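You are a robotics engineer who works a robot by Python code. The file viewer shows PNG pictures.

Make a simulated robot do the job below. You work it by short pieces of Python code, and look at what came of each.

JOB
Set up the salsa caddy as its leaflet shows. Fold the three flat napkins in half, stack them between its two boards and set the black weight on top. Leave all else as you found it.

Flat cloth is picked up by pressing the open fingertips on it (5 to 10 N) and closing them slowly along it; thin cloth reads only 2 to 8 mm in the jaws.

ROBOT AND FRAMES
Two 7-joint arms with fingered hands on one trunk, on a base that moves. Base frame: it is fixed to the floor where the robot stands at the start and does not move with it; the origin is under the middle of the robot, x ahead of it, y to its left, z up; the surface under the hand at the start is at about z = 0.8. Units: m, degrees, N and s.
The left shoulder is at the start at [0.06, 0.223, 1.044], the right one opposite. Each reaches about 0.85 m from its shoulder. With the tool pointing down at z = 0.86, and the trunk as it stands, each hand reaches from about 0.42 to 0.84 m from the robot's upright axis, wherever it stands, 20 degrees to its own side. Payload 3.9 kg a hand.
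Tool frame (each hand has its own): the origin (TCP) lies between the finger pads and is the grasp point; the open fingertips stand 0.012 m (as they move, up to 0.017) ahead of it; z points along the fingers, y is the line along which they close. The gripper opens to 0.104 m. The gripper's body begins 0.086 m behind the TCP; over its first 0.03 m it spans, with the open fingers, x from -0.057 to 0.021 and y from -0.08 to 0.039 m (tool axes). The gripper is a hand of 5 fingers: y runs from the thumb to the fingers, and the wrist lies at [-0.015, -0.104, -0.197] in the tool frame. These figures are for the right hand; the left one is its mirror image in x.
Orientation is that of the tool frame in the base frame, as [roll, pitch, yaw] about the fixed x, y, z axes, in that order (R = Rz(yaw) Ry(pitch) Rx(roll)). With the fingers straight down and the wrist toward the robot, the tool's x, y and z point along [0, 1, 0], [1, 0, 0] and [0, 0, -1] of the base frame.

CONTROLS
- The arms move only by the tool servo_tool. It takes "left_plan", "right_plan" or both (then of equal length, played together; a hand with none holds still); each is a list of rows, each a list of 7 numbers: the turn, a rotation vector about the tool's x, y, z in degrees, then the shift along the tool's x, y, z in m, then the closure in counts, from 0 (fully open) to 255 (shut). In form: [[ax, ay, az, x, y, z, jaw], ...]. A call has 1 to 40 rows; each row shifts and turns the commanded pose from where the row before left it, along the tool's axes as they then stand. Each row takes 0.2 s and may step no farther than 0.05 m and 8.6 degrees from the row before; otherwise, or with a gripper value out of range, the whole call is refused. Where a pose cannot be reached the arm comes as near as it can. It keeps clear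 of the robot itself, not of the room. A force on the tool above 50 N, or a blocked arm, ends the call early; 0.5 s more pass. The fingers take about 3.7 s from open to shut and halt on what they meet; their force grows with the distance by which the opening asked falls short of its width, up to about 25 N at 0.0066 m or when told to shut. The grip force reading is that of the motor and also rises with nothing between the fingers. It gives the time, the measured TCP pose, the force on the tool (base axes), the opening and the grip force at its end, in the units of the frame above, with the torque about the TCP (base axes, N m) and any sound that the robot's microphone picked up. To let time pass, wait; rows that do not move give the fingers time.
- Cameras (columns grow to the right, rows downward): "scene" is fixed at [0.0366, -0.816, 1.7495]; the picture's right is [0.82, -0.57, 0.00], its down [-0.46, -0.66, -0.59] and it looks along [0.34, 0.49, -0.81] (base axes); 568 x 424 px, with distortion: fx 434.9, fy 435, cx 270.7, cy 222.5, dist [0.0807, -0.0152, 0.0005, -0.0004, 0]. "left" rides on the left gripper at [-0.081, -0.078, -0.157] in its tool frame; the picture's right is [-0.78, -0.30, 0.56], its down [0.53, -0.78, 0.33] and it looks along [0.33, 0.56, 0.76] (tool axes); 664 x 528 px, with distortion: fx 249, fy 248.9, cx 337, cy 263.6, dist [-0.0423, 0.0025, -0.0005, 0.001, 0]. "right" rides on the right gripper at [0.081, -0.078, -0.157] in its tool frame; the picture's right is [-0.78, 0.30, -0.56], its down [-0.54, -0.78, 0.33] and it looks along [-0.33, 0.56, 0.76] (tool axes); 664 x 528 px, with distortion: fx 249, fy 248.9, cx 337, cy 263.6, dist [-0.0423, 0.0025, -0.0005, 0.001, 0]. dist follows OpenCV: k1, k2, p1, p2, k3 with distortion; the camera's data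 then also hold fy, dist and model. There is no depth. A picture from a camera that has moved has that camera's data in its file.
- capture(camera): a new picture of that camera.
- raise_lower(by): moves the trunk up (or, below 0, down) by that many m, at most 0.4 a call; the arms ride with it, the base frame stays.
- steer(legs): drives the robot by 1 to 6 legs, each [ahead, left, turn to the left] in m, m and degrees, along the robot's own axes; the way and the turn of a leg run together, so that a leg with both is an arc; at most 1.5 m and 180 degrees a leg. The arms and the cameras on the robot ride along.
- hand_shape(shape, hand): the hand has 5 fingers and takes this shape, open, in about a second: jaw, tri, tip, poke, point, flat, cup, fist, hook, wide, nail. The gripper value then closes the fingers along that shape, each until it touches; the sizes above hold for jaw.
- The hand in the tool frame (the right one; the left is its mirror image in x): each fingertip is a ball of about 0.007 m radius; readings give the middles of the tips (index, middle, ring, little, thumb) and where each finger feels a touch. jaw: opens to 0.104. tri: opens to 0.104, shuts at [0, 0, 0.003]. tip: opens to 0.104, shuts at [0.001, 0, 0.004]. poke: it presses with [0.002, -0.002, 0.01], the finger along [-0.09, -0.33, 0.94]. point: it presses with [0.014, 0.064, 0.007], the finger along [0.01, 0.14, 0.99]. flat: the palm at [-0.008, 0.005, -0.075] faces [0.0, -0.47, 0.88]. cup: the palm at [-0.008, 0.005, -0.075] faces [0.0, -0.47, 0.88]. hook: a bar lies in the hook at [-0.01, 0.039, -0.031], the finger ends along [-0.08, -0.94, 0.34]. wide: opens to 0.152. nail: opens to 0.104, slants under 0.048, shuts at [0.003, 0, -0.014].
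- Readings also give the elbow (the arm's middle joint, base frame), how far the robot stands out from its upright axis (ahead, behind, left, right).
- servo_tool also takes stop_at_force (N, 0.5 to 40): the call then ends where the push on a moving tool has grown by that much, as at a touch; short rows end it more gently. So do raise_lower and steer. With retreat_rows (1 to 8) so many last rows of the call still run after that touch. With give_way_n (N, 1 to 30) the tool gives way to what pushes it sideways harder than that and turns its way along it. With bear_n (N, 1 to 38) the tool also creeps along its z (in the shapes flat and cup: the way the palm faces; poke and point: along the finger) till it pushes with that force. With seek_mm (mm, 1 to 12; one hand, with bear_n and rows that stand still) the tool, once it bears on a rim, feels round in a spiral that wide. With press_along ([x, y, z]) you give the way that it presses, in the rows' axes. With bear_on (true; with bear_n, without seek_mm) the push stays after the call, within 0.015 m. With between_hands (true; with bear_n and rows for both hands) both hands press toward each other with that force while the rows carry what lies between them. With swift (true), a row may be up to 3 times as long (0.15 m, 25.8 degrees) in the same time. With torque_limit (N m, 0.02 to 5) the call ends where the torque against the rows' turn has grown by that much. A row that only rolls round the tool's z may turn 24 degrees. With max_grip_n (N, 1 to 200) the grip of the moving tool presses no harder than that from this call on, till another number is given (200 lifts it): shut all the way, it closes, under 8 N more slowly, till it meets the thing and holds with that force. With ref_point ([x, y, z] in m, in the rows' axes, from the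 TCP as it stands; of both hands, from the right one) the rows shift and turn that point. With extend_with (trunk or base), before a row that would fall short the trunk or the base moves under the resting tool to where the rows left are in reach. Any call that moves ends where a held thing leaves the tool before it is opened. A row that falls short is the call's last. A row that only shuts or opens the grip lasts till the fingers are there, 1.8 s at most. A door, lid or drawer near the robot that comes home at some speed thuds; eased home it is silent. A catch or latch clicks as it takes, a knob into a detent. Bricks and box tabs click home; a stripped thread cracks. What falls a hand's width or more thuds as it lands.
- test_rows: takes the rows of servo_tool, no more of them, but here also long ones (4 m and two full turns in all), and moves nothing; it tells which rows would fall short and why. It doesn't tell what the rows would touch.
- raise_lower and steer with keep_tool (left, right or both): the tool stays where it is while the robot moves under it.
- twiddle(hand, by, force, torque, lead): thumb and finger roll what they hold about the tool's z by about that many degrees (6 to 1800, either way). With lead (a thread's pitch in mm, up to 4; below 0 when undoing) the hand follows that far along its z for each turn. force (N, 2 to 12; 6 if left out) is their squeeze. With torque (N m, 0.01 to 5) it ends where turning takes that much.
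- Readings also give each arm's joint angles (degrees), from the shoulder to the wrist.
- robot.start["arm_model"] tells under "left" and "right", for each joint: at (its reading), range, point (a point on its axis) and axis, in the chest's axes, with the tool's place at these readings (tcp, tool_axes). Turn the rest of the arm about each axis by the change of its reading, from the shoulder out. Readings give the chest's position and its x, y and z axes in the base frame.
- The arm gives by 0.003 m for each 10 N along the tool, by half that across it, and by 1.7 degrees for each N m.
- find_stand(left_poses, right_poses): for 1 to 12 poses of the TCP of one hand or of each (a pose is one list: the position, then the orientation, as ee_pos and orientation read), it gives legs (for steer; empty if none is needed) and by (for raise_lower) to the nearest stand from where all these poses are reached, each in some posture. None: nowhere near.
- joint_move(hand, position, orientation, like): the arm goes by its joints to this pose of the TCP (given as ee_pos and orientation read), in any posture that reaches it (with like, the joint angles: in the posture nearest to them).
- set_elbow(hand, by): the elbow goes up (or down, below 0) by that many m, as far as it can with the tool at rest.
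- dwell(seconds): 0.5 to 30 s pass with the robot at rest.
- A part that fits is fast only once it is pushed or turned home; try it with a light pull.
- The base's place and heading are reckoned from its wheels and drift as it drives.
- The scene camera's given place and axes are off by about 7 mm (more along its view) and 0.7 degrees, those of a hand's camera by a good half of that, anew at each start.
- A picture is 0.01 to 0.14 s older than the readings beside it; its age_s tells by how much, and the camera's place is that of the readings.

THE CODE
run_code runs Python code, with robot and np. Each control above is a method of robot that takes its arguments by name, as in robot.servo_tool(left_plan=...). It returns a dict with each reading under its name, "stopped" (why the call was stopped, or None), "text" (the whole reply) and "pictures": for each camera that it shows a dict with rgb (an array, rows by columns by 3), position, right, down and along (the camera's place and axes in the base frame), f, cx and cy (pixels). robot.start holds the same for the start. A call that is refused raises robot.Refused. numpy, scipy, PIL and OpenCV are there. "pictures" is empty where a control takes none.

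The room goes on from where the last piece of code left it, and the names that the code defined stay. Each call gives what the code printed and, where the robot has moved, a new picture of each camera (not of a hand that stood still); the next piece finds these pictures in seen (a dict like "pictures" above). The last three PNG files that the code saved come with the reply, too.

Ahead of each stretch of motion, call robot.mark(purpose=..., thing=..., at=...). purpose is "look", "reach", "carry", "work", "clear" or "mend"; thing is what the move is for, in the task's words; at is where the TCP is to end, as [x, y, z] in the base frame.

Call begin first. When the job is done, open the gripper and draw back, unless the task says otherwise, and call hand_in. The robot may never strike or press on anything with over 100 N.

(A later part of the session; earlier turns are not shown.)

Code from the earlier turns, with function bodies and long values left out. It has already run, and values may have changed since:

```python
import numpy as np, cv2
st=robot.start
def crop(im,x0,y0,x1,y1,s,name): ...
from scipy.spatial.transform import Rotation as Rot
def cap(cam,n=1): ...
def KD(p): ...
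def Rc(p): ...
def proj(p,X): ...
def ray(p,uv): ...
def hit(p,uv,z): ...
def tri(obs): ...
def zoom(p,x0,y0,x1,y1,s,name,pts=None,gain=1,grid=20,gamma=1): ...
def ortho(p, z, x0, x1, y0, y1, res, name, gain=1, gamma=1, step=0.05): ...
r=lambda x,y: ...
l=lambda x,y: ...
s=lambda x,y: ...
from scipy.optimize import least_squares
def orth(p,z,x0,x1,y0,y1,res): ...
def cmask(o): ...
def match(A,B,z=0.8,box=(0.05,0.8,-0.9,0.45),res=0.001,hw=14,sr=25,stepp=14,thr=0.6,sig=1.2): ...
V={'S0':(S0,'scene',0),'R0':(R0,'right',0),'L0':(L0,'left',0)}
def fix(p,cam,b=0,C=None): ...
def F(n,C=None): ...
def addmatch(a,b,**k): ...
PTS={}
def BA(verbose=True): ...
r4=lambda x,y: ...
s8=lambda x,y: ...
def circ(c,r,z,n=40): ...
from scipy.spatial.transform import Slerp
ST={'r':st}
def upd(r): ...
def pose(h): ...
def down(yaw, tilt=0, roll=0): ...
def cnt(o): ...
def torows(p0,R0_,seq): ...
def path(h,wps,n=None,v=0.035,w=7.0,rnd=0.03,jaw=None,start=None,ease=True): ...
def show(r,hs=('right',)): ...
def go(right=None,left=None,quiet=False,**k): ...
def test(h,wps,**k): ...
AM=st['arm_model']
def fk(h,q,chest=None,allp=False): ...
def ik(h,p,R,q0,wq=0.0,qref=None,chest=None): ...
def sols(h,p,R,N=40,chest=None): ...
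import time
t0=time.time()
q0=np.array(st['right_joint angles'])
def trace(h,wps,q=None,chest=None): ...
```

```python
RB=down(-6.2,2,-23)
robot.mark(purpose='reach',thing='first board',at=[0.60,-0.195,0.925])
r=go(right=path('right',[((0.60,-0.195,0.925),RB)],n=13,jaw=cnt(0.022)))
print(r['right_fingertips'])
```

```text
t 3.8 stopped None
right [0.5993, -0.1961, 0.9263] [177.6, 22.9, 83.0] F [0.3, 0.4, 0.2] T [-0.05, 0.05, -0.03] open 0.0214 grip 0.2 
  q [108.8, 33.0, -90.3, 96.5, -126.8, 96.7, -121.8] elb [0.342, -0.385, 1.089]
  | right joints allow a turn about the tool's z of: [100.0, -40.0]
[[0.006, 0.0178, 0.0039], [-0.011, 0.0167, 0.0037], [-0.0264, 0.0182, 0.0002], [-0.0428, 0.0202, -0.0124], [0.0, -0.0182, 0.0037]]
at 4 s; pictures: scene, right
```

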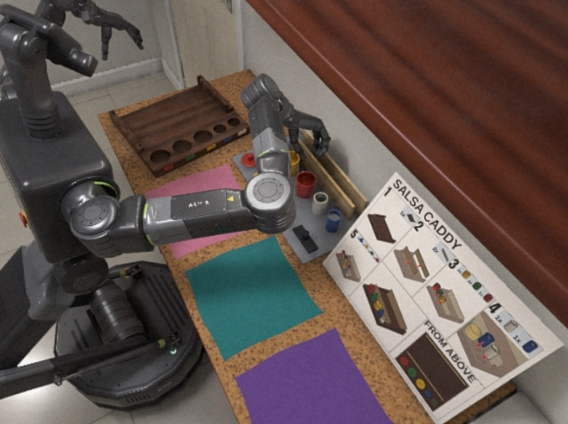

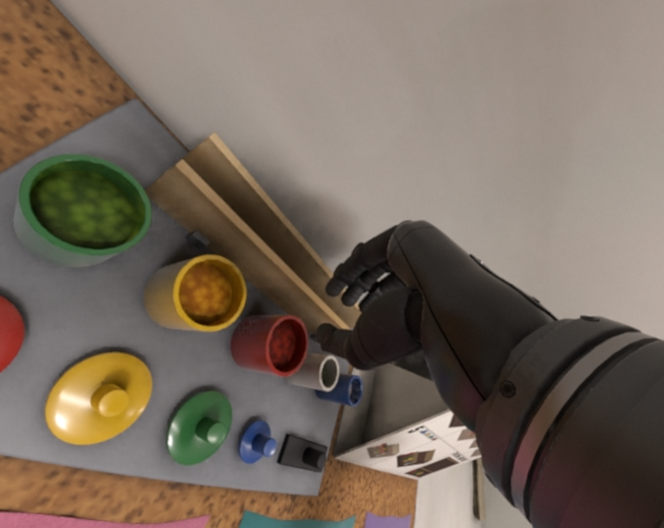

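```python
R1=cap('right',6); S1=cap('scene',12)
V['R1']=(R1,'right',0); V['S1']=(S1,'scene',0)
addmatch('R1','R0',sr=12,hw=10,stepp=8); addmatch('R1','S1',sr=12,hw=10,stepp=8); addmatch('R0','S1',sr=12); addmatch('L0','S1',sr=12)
zoom(R1,110,80,380,360,4,'a.png',gamma=0.8)
zoom(R1,20,290,380,528,3.5,'b.png',gamma=0.8)
zoom(S1,190,60,375,230,6,'c.png',gamma=0.7,grid=10)
```

```text
R1 R0 21 [-0.0003  0.0043  0.    ]
R1 S1 242 [-0.0024 -0.0035  0.    ]
R0 S1 71 [-0.0005 -0.      0.    ]
L0 S1 35 [-0.0007  0.      0.    ]
at 4 s; pictures: a.png, b.png, c.png
```

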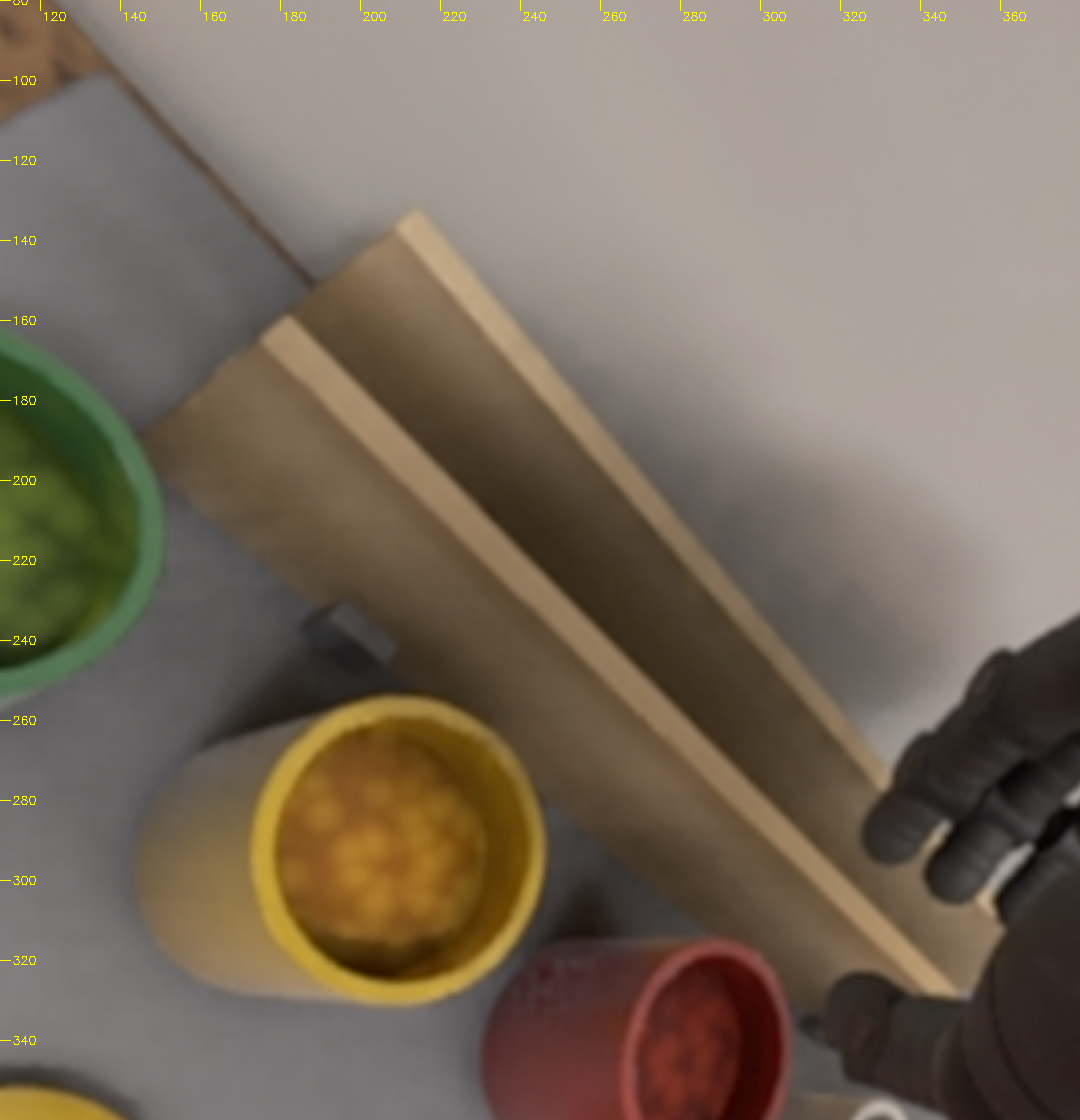

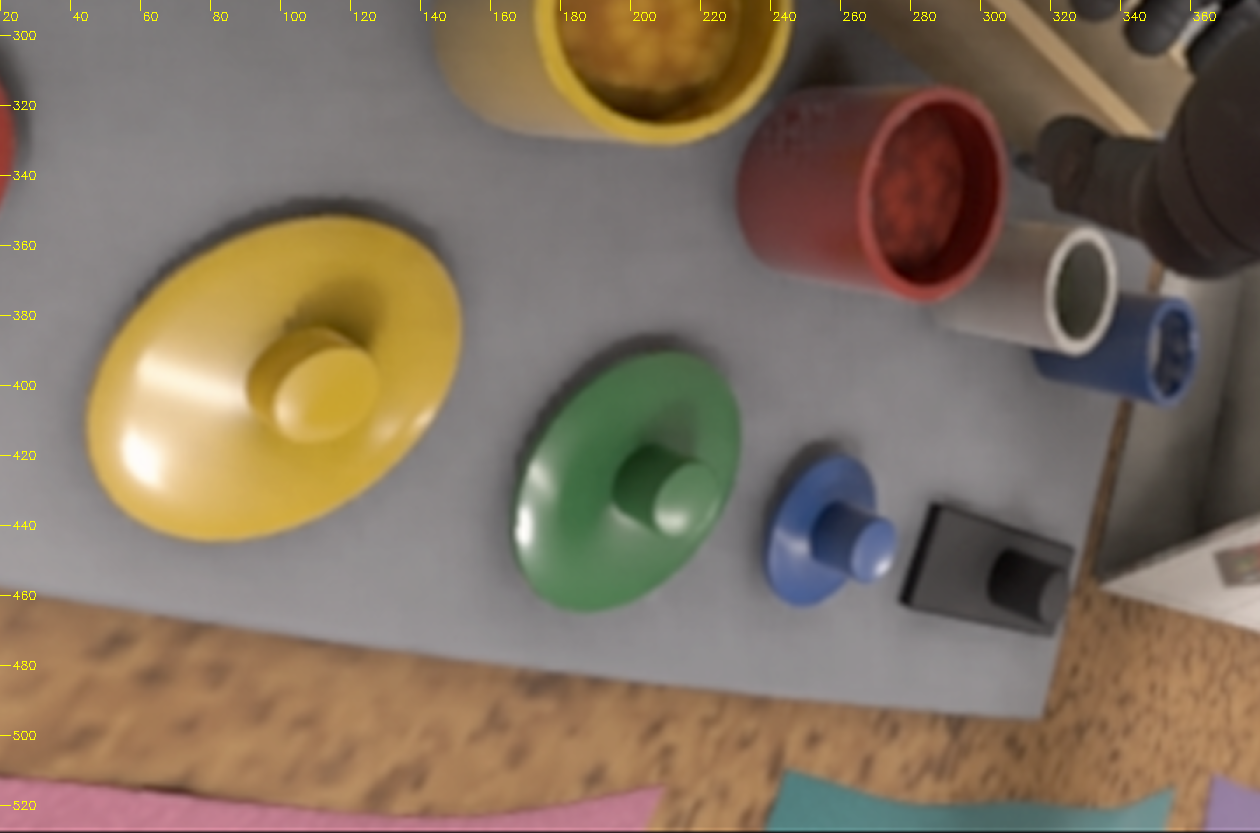

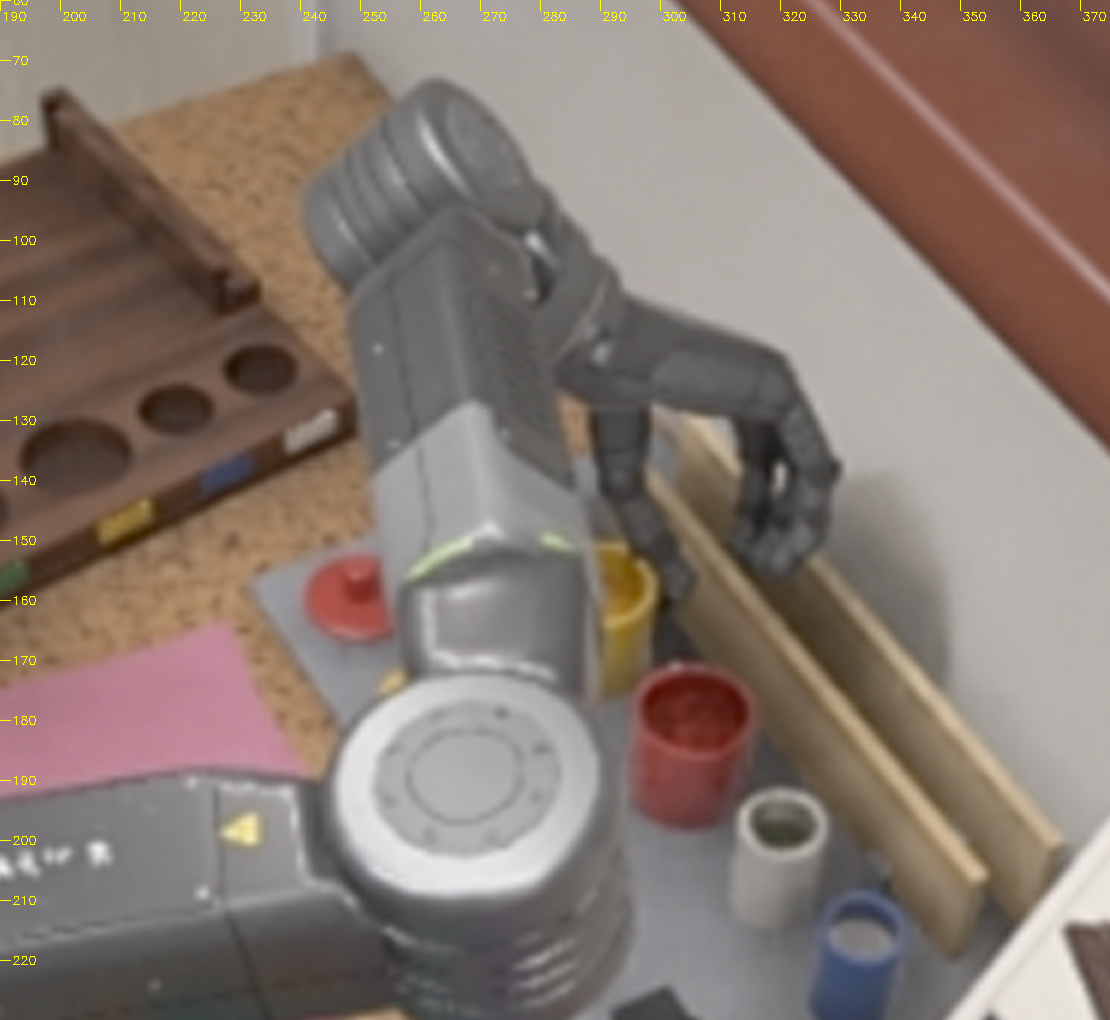

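```python
a4=lambda x,y:(110+x/4,80+y/4); b35=lambda x,y:(20+x/3.5,290+y/3.5); c6=lambda x,y:(190+x/6,60+y/6)
PTS['green knob'].append(('R1',b35(686,497)))
PTS['blue knob'].append(('R1',b35(872,549)))
PTS['pink corner'].append(('R1',b35(666,787)))
PTS['teal corner'].append(('R1',b35(786,769)))
PTS['mat corner'].append(('R1',b35(1041,718)))
PTS['yellow knob']=[('R0',r4(482,629)),('R1',b35(326,394))]
PTS['fb left top']=[('R1',a4(275,327)),('S0',s8(385,104))]
PTS['bb left top']=[('R1',a4(407,219)),('S0',s8(476,70))]
PTS['weight knob']=[('R1',b35(1054,594)),('S0',s8(482,900))]
PTS['hole5'].append(('S1',c6(261,369)))
PTS['teal c2']=[('R1',b35(1177,788)),('S1',(774/2.4,749/2.4))]
PTS['purple c']=[('R1',b35(1214,773)),('S1',(803/2.4,786/2.4))]
p1,Rr1=pose('right')
TIPS=[('R1',p1+Rr1.apply([0.006,0.0178,0.0039]),a4(889,836)),('R1',p1+Rr1.apply([-0.011,0.0167,0.0037]),a4(953,877))]
for v,X,uv in TIPS: print(proj(F(v),X),proj(V[v][0],X),uv)
EXTRA=[lambda C,Fv: np.concatenate([(proj(Fv[v],X)-uv)/1.0 for v,X,uv in TIPS])]
BA()
for v,X,uv in TIPS: print(proj(F(v),X),uv)
```

```text
[333.0278 286.4713] [334.0308 288.4239] (332.25, 289.0)
[348.5585 297.6167] [349.8061 299.7683] (348.25, 299.25)
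R0 L0 120 mean [-0.2582 -0.2004] mad [0.0877 0.1206]
R0 S0 64 mean [-0.1321 -0.2189] mad [0.2101 0.2563]
L0 S0 43 mean [-0.0938 -0.0577] mad [0.2904 0.2975]
R1 R0 21 mean [-0.1905 -0.1758] mad [0.3545 0.2913]
R1 S1 242 mean [0.3343 0.0737] mad [0.1905 0.3668]
R0 S1 71 mean [0.0267 0.0468] mad [0.1952 0.2722]
L0 S1 35 mean [0.0395 0.0995] mad [0.2124 0.309 ]
farwall back outer top [0.5682 0.3541 0.853 ] [array([-0.1,  2.7]), array([-1.4, -0.9])]
farwall front outer top [0.5798 0.1612 0.8453] [array([-0.3,  1.7]), array([-1.6, -0.6])]
mid wall back top inner [0.5584 0.343  0.8454] [array([-0.1,  0.8]), array([-0.4, -0.2])]
mid wall front bot inner [0.5629 0.1793 0.8185] [array([ 0. , -0.5]), array([0.4, 0.2])]
hole5 [0.5508 0.1168 0.8318] [array([0.3, 0.1]), array([-0.5,  0.1]), array([-0.1,  0. ])]
hole3 [0.4389 0.1146 0.8299] [array([ 0.7, -0.6]), array([-0.2,  0. ])]
hole2 [0.3669 0.1116 0.8308] [array([ 1. , -0.9]), array([-0.2, -0. ])]
green knob [ 0.4948 -0.1957  0.8386] [array([ 0.1, -0.1]), array([-0.,  0.]), array([-0. ,  0.1])]
blue knob [ 0.4872 -0.2591  0.8395] [array([-0.2, -0.4]), array([-0., -0.]), array([0.2, 0.5])]
pink corner [ 0.4245 -0.2464  0.8038] [array([-0.1,  0.5]), array([ 0.3, -0.1]), array([-0.4,  0.3])]
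teal corner [ 0.4245 -0.2878  0.8029] [array([-0. ,  0.1]), array([-0., -0.]), array([ 0.1, -0.1])]
mat corner [ 0.4305 -0.4042  0.8089] [array([-0.1,  0.4]), array([ 0.1, -0.1]), array([ 0.1, -0.1])]
yellow knob [ 0.5033 -0.1155  0.8398] [array([0. , 0.1]), array([-0. , -0.2])]
fb left top [ 0.6478 -0.062   0.8717] [array([-0.1,  0.1]), array([ 0. , -0.1])]
bb left top [ 0.6862 -0.0666  0.8724] [array([-0.2,  0.3]), array([ 0.1, -0.1])]
weight knob [ 0.4778 -0.3486  0.8403] [array([-0.2,  0.3]), array([ 0.1, -0.1])]
teal c2 [ 0.3919 -0.5329  0.8048] [array([-0.3,  0.8]), array([ 0.4, -0.2])]
purple c [ 0.3919 -0.5769  0.8022] [array([-0.2,  0.5]), array([ 0.3, -0.1])]
{'scene': array([-0.0045, -0.0036,  0.002 ,  0.0056, -0.0127,  0.0079]), 'right': array([ 0.0013, -0.0011, -0.008 ,  0.0007, -0.0004,  0.0004]), 'left': array([-0.0002, -0.0017,  0.0017,  0.004 , -0.0032,  0.0091]), 'zc': np.float64(0.8020095752701801), 'base': {0: array([0., 0., 0.])}}
sd [0.0014 0.0013 0.0022 0.0009 0.0012 0.0008 0.0006 0.0006 0.0008 0.0006 0.0009 0.0006 0.001  0.001  0.0012 0.0018 0.0017 0.0012 0.0013]
[332.5161 288.5646] (332.25, 289.0)
[347.7246 299.48  ] (348.25, 299.25)
at 4 s; pictures: none, as the robot has not moved
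```

```python
S=F('S0');S_1=F('S1');R_=F('R0');L_=F('L0');R_1=F('R1')
zb=0.872
print('fb R1',hit(R_1,[a4(259,340),a4(291,314),a4(922,993),a4(955,993)],zb))
print('bb R1',hit(R_1,[a4(395,229),a4(419,208),a4(880,785),a4(892,778)],zb))
print('S',hit(S,[s8(862,697),s8(877,688),s8(965,655),s8(980,645)],zb))
print('wall',hit(R_1,[a4(75,18),a4(318,278)],0.802),hit(R_,[(177,75),(330,212)],0.802))
for z in (0.805,0.808): print('bottom',z,hit(R_1,[a4(140,443),a4(310,605)],z),hit(S,s8(828,798),z))
ortho(R_1,zb,0.52,0.72,-0.42,0.0,0.0003,'a.png',gamma=0.8,step=0.02)
ortho(S,zb,0.52,0.72,-0.42,0.0,0.0003,'b.png',gamma=0.8,step=0.02)
ortho(S_1,0.845,0.22,0.62,0.04,0.4,0.0004,'c.png',gamma=0.6,step=0.02)
```

```text
fb R1 [[ 0.6436 -0.0615  0.872 ]
 [ 0.652  -0.0625  0.872 ]
 [ 0.6171 -0.2867  0.872 ]
 [ 0.6238 -0.3042  0.872 ]]
bb R1 [[ 0.6829 -0.0661  0.872 ]
 [ 0.6912 -0.0669  0.872 ]
 [ 0.6645 -0.2439  0.872 ]
 [ 0.6696 -0.2484  0.872 ]]
S [[ 0.611  -0.3697  0.872 ]
 [ 0.6174 -0.3696  0.872 ]
 [ 0.6499 -0.3752  0.872 ]
 [ 0.6568 -0.3748  0.872 ]]
wall [[ 0.723  -0.0039  0.802 ]
 [ 0.7162 -0.0684  0.802 ]] [[0.7624 0.3548 0.802 ]
 [0.73   0.0661 0.802 ]]
bottom 0.805 [[ 0.6495 -0.0633  0.805 ]
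 [ 0.6413 -0.1082  0.805 ]] [ 0.6169 -0.3626  0.805 ]
bottom 0.808 [[ 0.648  -0.063   0.808 ]
 [ 0.6399 -0.1074  0.808 ]] [ 0.6151 -0.364   0.808 ]
at 4 s; pictures: a.png, b.png, c.png
```

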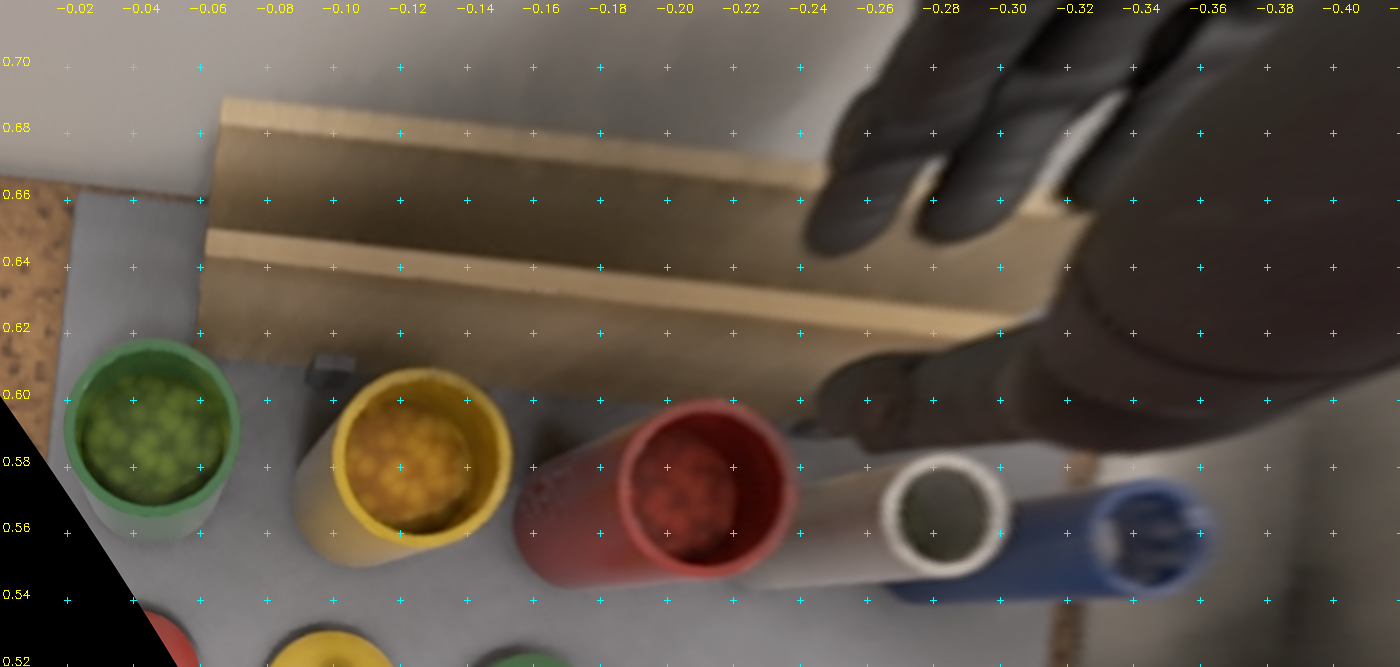

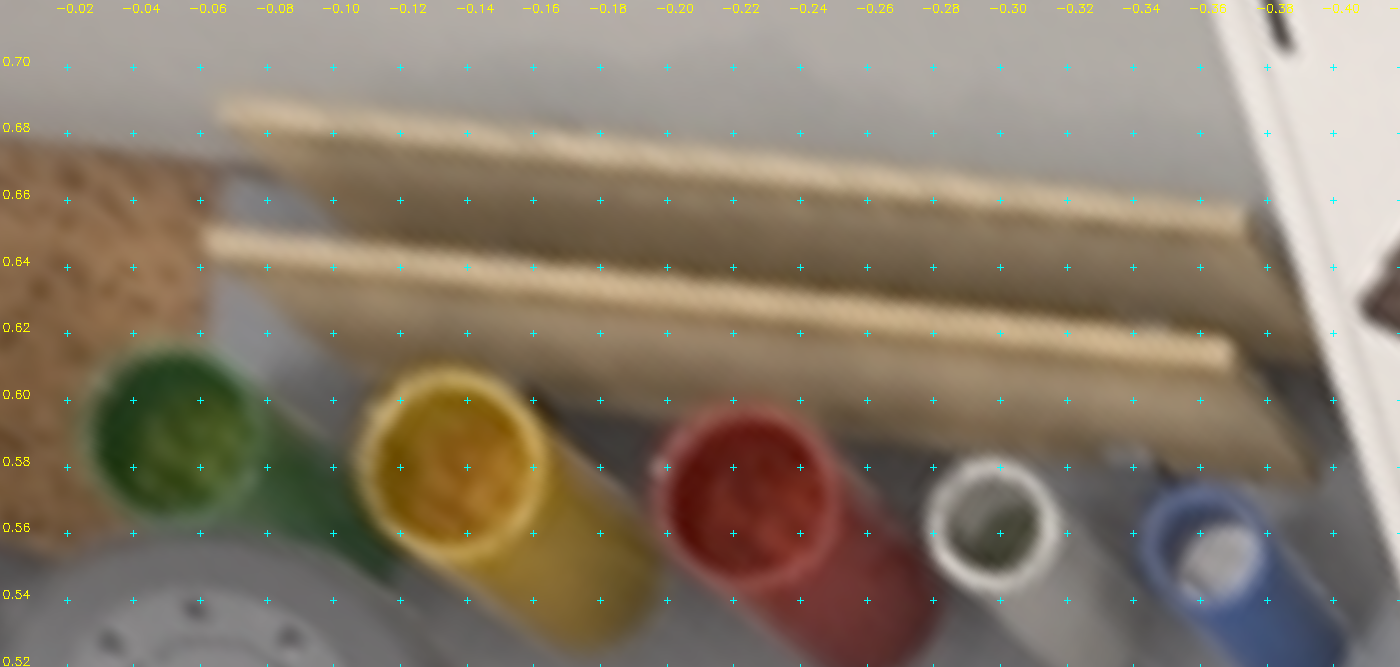

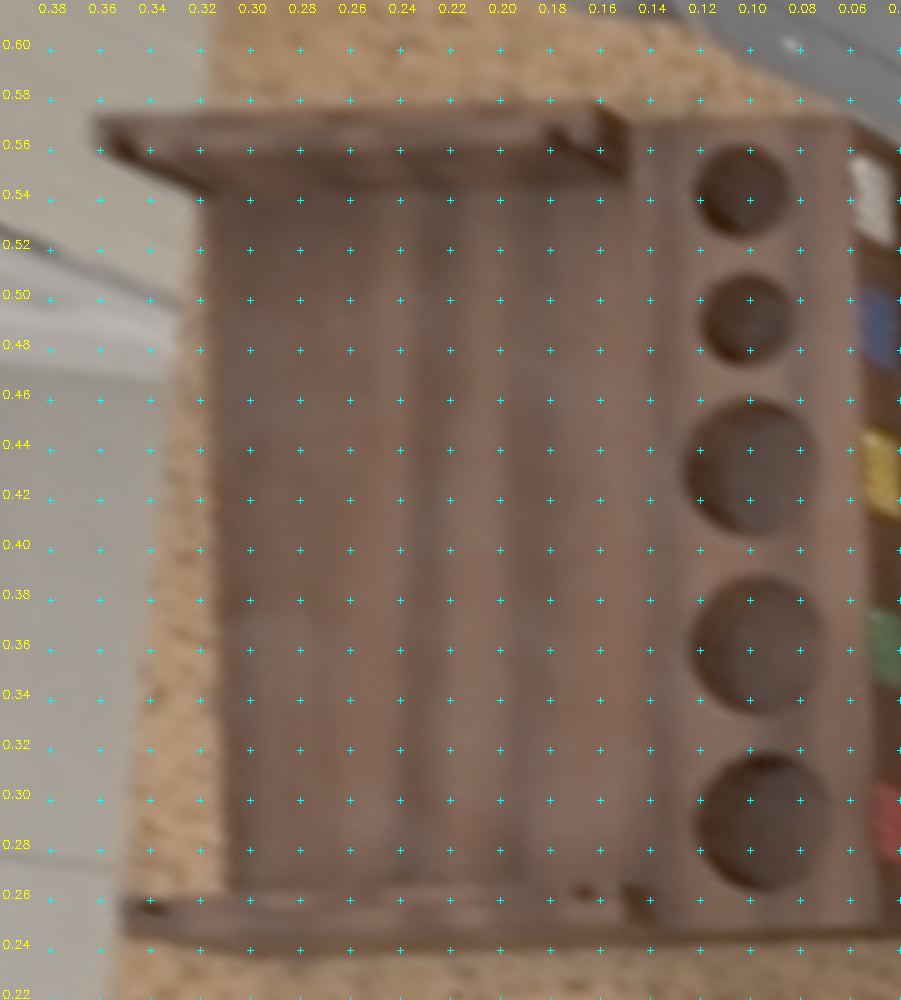

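```python
ya=np.radians(-6.23); nB=np.array([np.cos(ya),np.sin(ya),0]); aB=np.array([-np.sin(ya),np.cos(ya),0])
fbc=np.array([0.631,-0.216,0.872])
G1=fbc+aB*0.014+nB*0.001+[0,0,-0.015]; RB=down(-6.23,3,-23)
robot.mark(purpose='reach',thing='first board',at=G1.tolist())
r=go(right=path('right',[(G1+[0,0,0.045],RB),(G1+[0,0,0.026],RB)],jaw=cnt(0.018),v=0.02,rnd=0.012))
r=go(right=path('right',[(G1,RB)],n=4),stop_at_force=6)
print(G1)
```

```text
t 5.2 stopped None
right [0.6329, -0.202, 0.8831] [176.6, 23.1, 82.5] F [0.1, 0.3, 0.0] T [-0.04, 0.01, -0.01] open 0.0208 grip 0.1 
  q [104.7, 31.1, -93.1, 89.8, -131.5, 90.0, -122.3] elb [0.35, -0.375, 1.068]
  | right joints allow a turn about the tool's z of: [100.0, -40.0]
t 6.7 stopped None
right [0.6331, -0.2019, 0.8562] [177.3, 23.0, 82.7] F [0.0, 0.3, 0.4] T [-0.04, 0.03, -0.03] open 0.0208 grip 0.1 
  q [102.3, 31.0, -94.2, 89.4, -133.0, 88.3, -120.8] elb [0.351, -0.375, 1.055]
  | right joints allow a turn about the tool's z of: [100.0, -40.0]
[ 0.6335 -0.2022  0.857 ]
at 7 s; pictures: scene, right
```

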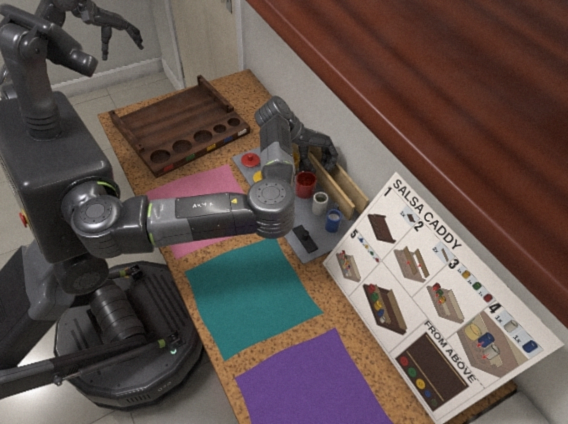

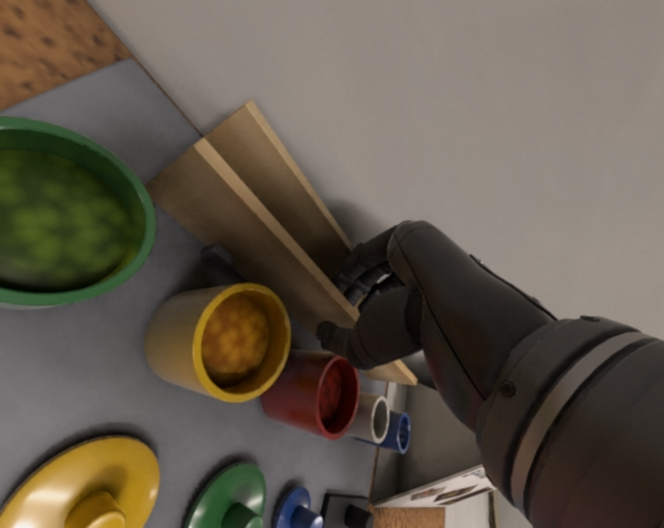

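```python
R2=cap('right',6); V['R2']=(R2,'right',0); S2=cap('scene',8); V['S2']=(S2,'scene',0)
r=go(right=[[0,0,0,0,0,0,255]],max_grip_n=20)
print(r['right_fingertips'])
R3=cap('right',6); V['R3']=(R3,'right',0)
zoom(R2,130,80,440,410,3.5,'a.png',gamma=0.8)
zoom(R3,130,80,440,410,3.5,'b.png',gamma=0.8)
```

```text
t 8.3 stopped None
right [0.633, -0.2021, 0.8563] [177.3, 23.0, 82.8] F [-0.1, -0.2, 0.1] T [-0.04, 0.04, 0.05] open 0.0031 grip 20.4 
  q [102.3, 31.0, -94.2, 89.5, -133.0, 88.2, -120.9] elb [0.351, -0.375, 1.055]
  | right_touch: [[0.0079, 0.0021, 0.0046], [-0.0095, 0.001, 0.0042], [-0.0278, 0.0008, -0.0001], -, [0.0008, -0.0053, 0.0013]]
  | right joints allow a turn about the tool's z of: [100.0, -40.0]
[[0.0074, 0.006, 0.0029], [-0.0098, 0.0057, 0.0045], [-0.0272, 0.0054, -0.0004], [-0.0421, 0.004, -0.0118], [0.0013, -0.0109, 0.0028]]
at 8 s; pictures: scene, right, a.png, b.png
```

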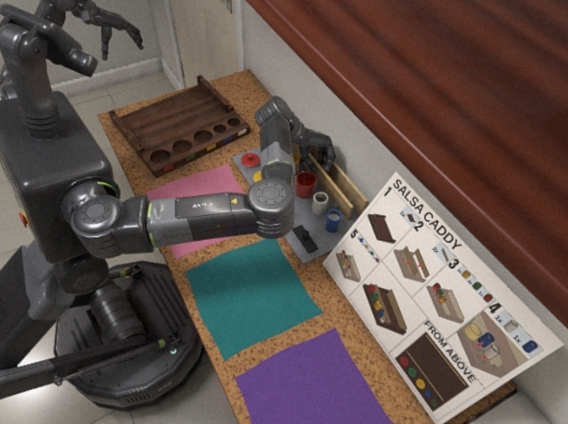

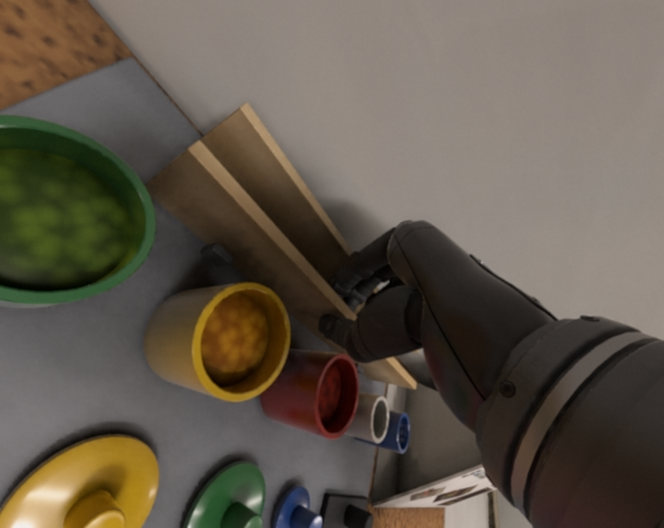

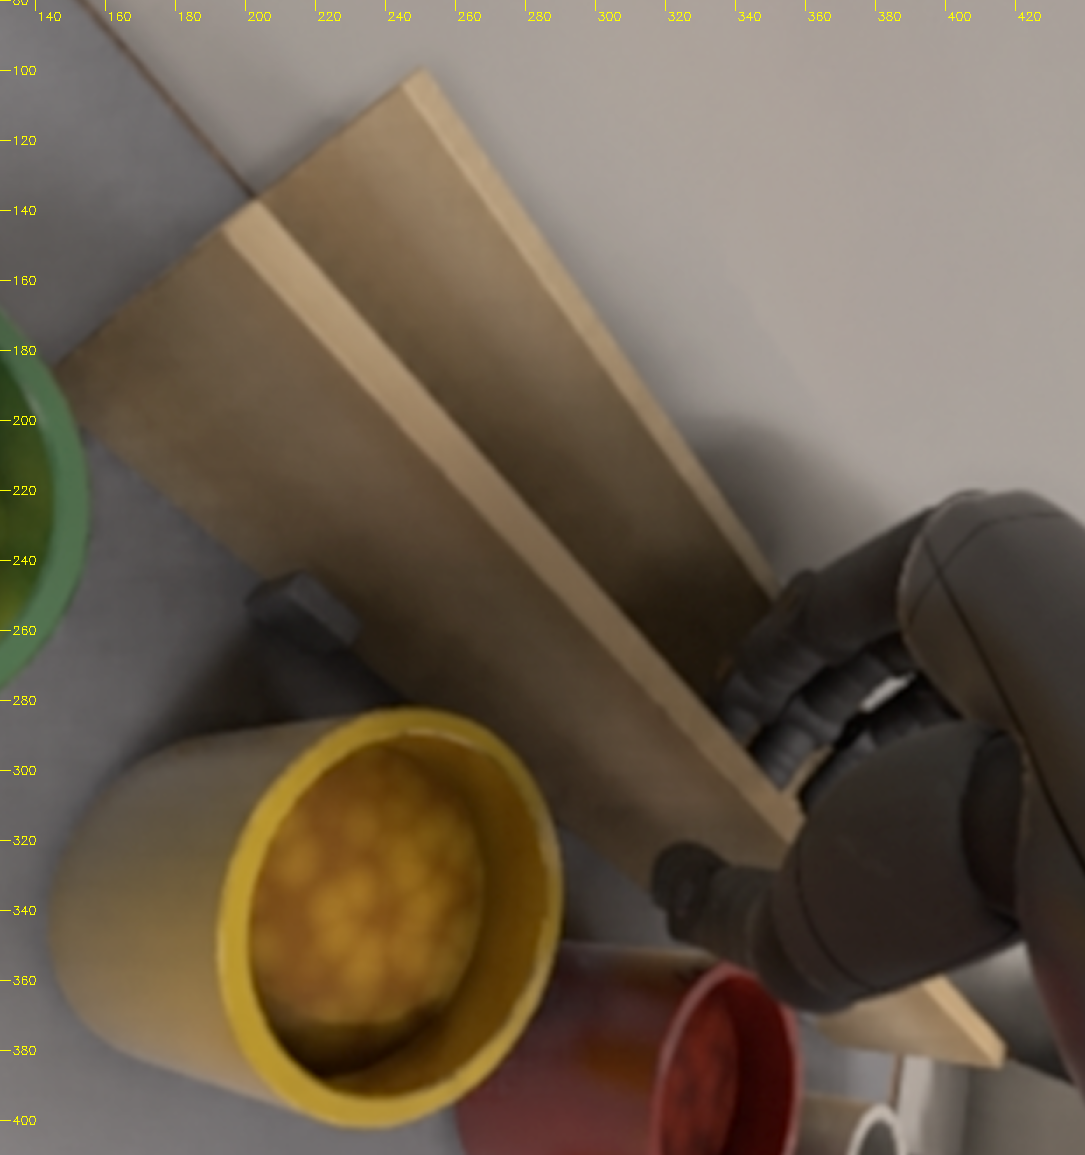

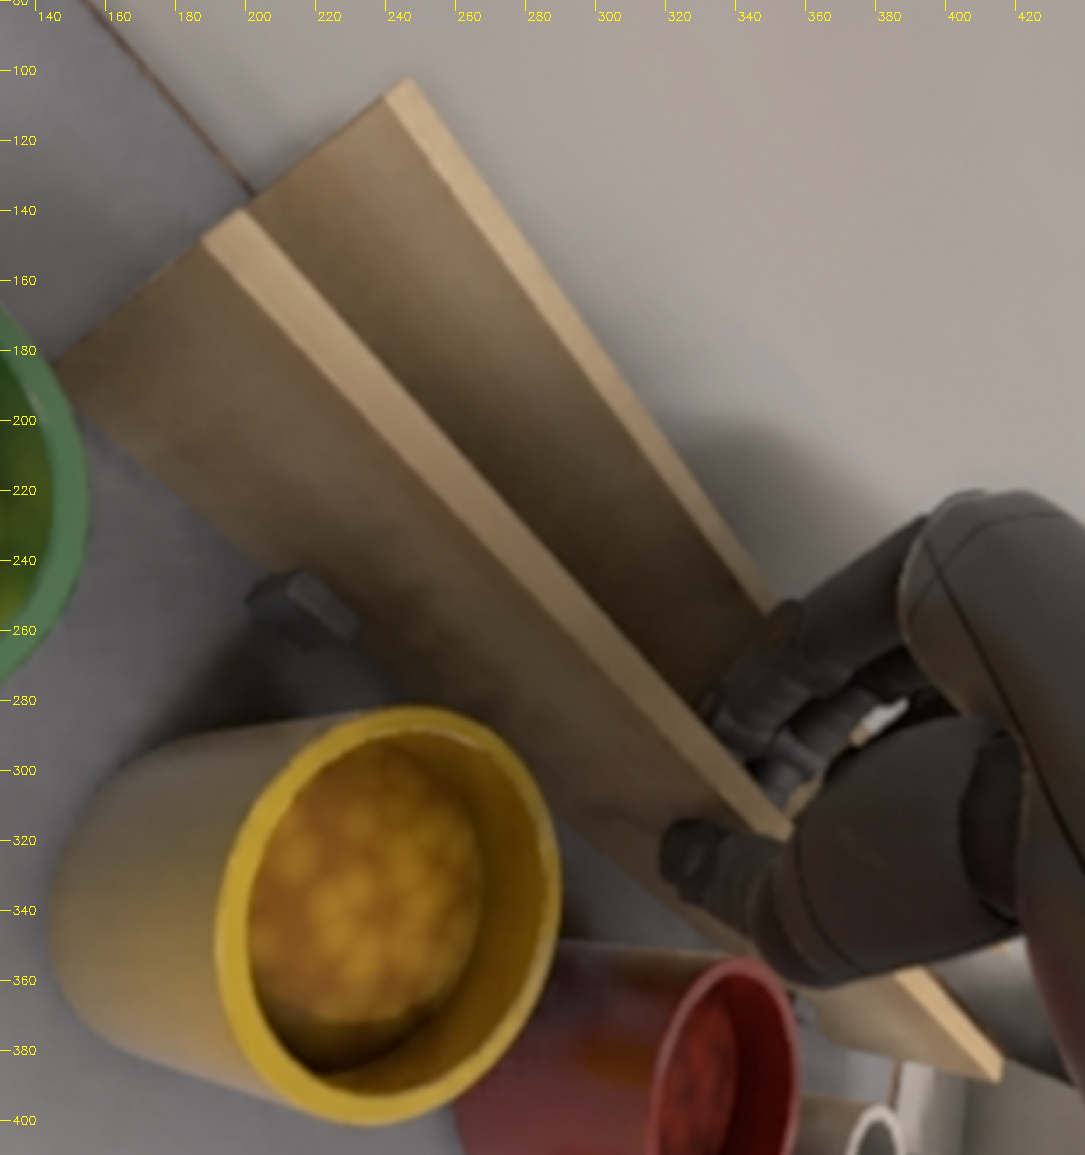

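```python
p,Rg=pose('right'); GP1=(p.copy(),Rg)
RS=down(91.9,5,-23)
tgt=np.array([0.4145-0.014,0.169,0.912])
robot.mark(purpose='carry',thing='first board',at=tgt.tolist())
w=[(p+[-0.002,0,0.085],Rg),((0.56,-0.10,0.945),down(15,4,-23)),(tgt+[0.01,-0.02,0.02],down(86,5,-23)),(tgt,RS)]
rows=path('right',w,v=0.028,w=6,rnd=0.015); print(len(rows)); print(robot.test_rows(right_plan=rows)['text'].split('\n')[0])
r=go(right=rows)
```

```text
26
every row is in reach
t 14.0 stopped None
right [0.4019, 0.1696, 0.912] [174.6, 23.2, 179.7] F [0.3, -0.3, -0.6] T [0.01, 0.07, 0.05] open 0.0019 grip 20.1 
  q [105.1, 9.0, -86.0, 111.0, -115.3, 55.7, -167.2] elb [0.385, -0.254, 1.074]
  | right_touch: [[0.0114, -0.0005, 0.003], [-0.0108, -0.0009, 0.0026], [-0.027, -0.0015, 0.0003], -, [0.0014, -0.0076, 0.0025]]
  | right joints allow a turn about the tool's z of: [120.0, 0.0]
at 14 s; pictures: scene, right
```

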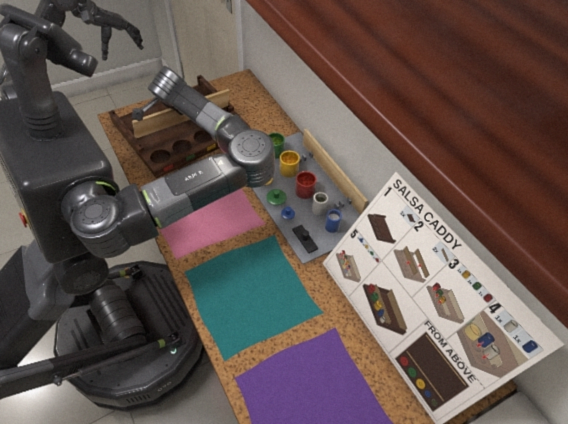

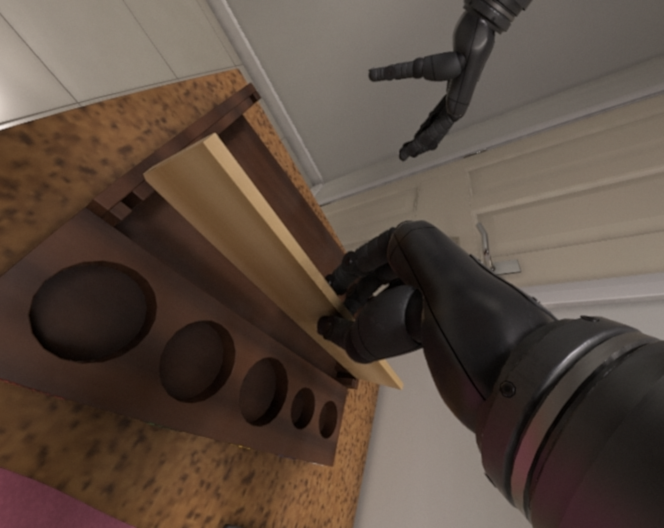

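```python
R4=cap('right',8); V['R4']=(R4,'right',0); S4=cap('scene',12); V['S4']=(S4,'scene',0); L4=cap('left',8); V['L4']=(L4,'left',0)
addmatch('R4','S1',sr=8,hw=10,stepp=10); addmatch('R4','R0',sr=8,hw=10,stepp=8); addmatch('R4','L0',sr=8,hw=10,stepp=8); addmatch('R2','R1',sr=8,hw=10,stepp=8)
zoom(R4,70,70,280,260,5,'a.png',gamma=0.55,grid=10)
zoom(R4,300,330,420,420,9,'b.png',gamma=0.55,grid=10)
zoom(L4,480,0,664,200,5,'c.png',gamma=0.55,grid=10)
```

```text
R4 S1 102 [-0.0009  0.0003  0.    ]
R4 R0 349 [-0.0007  0.0011  0.    ]
R4 L0 185 [-0.0006  0.0011  0.    ]
R2 R1 21 [ 0.     -0.0001  0.    ]
at 14 s; pictures: a.png, b.png, c.png
```

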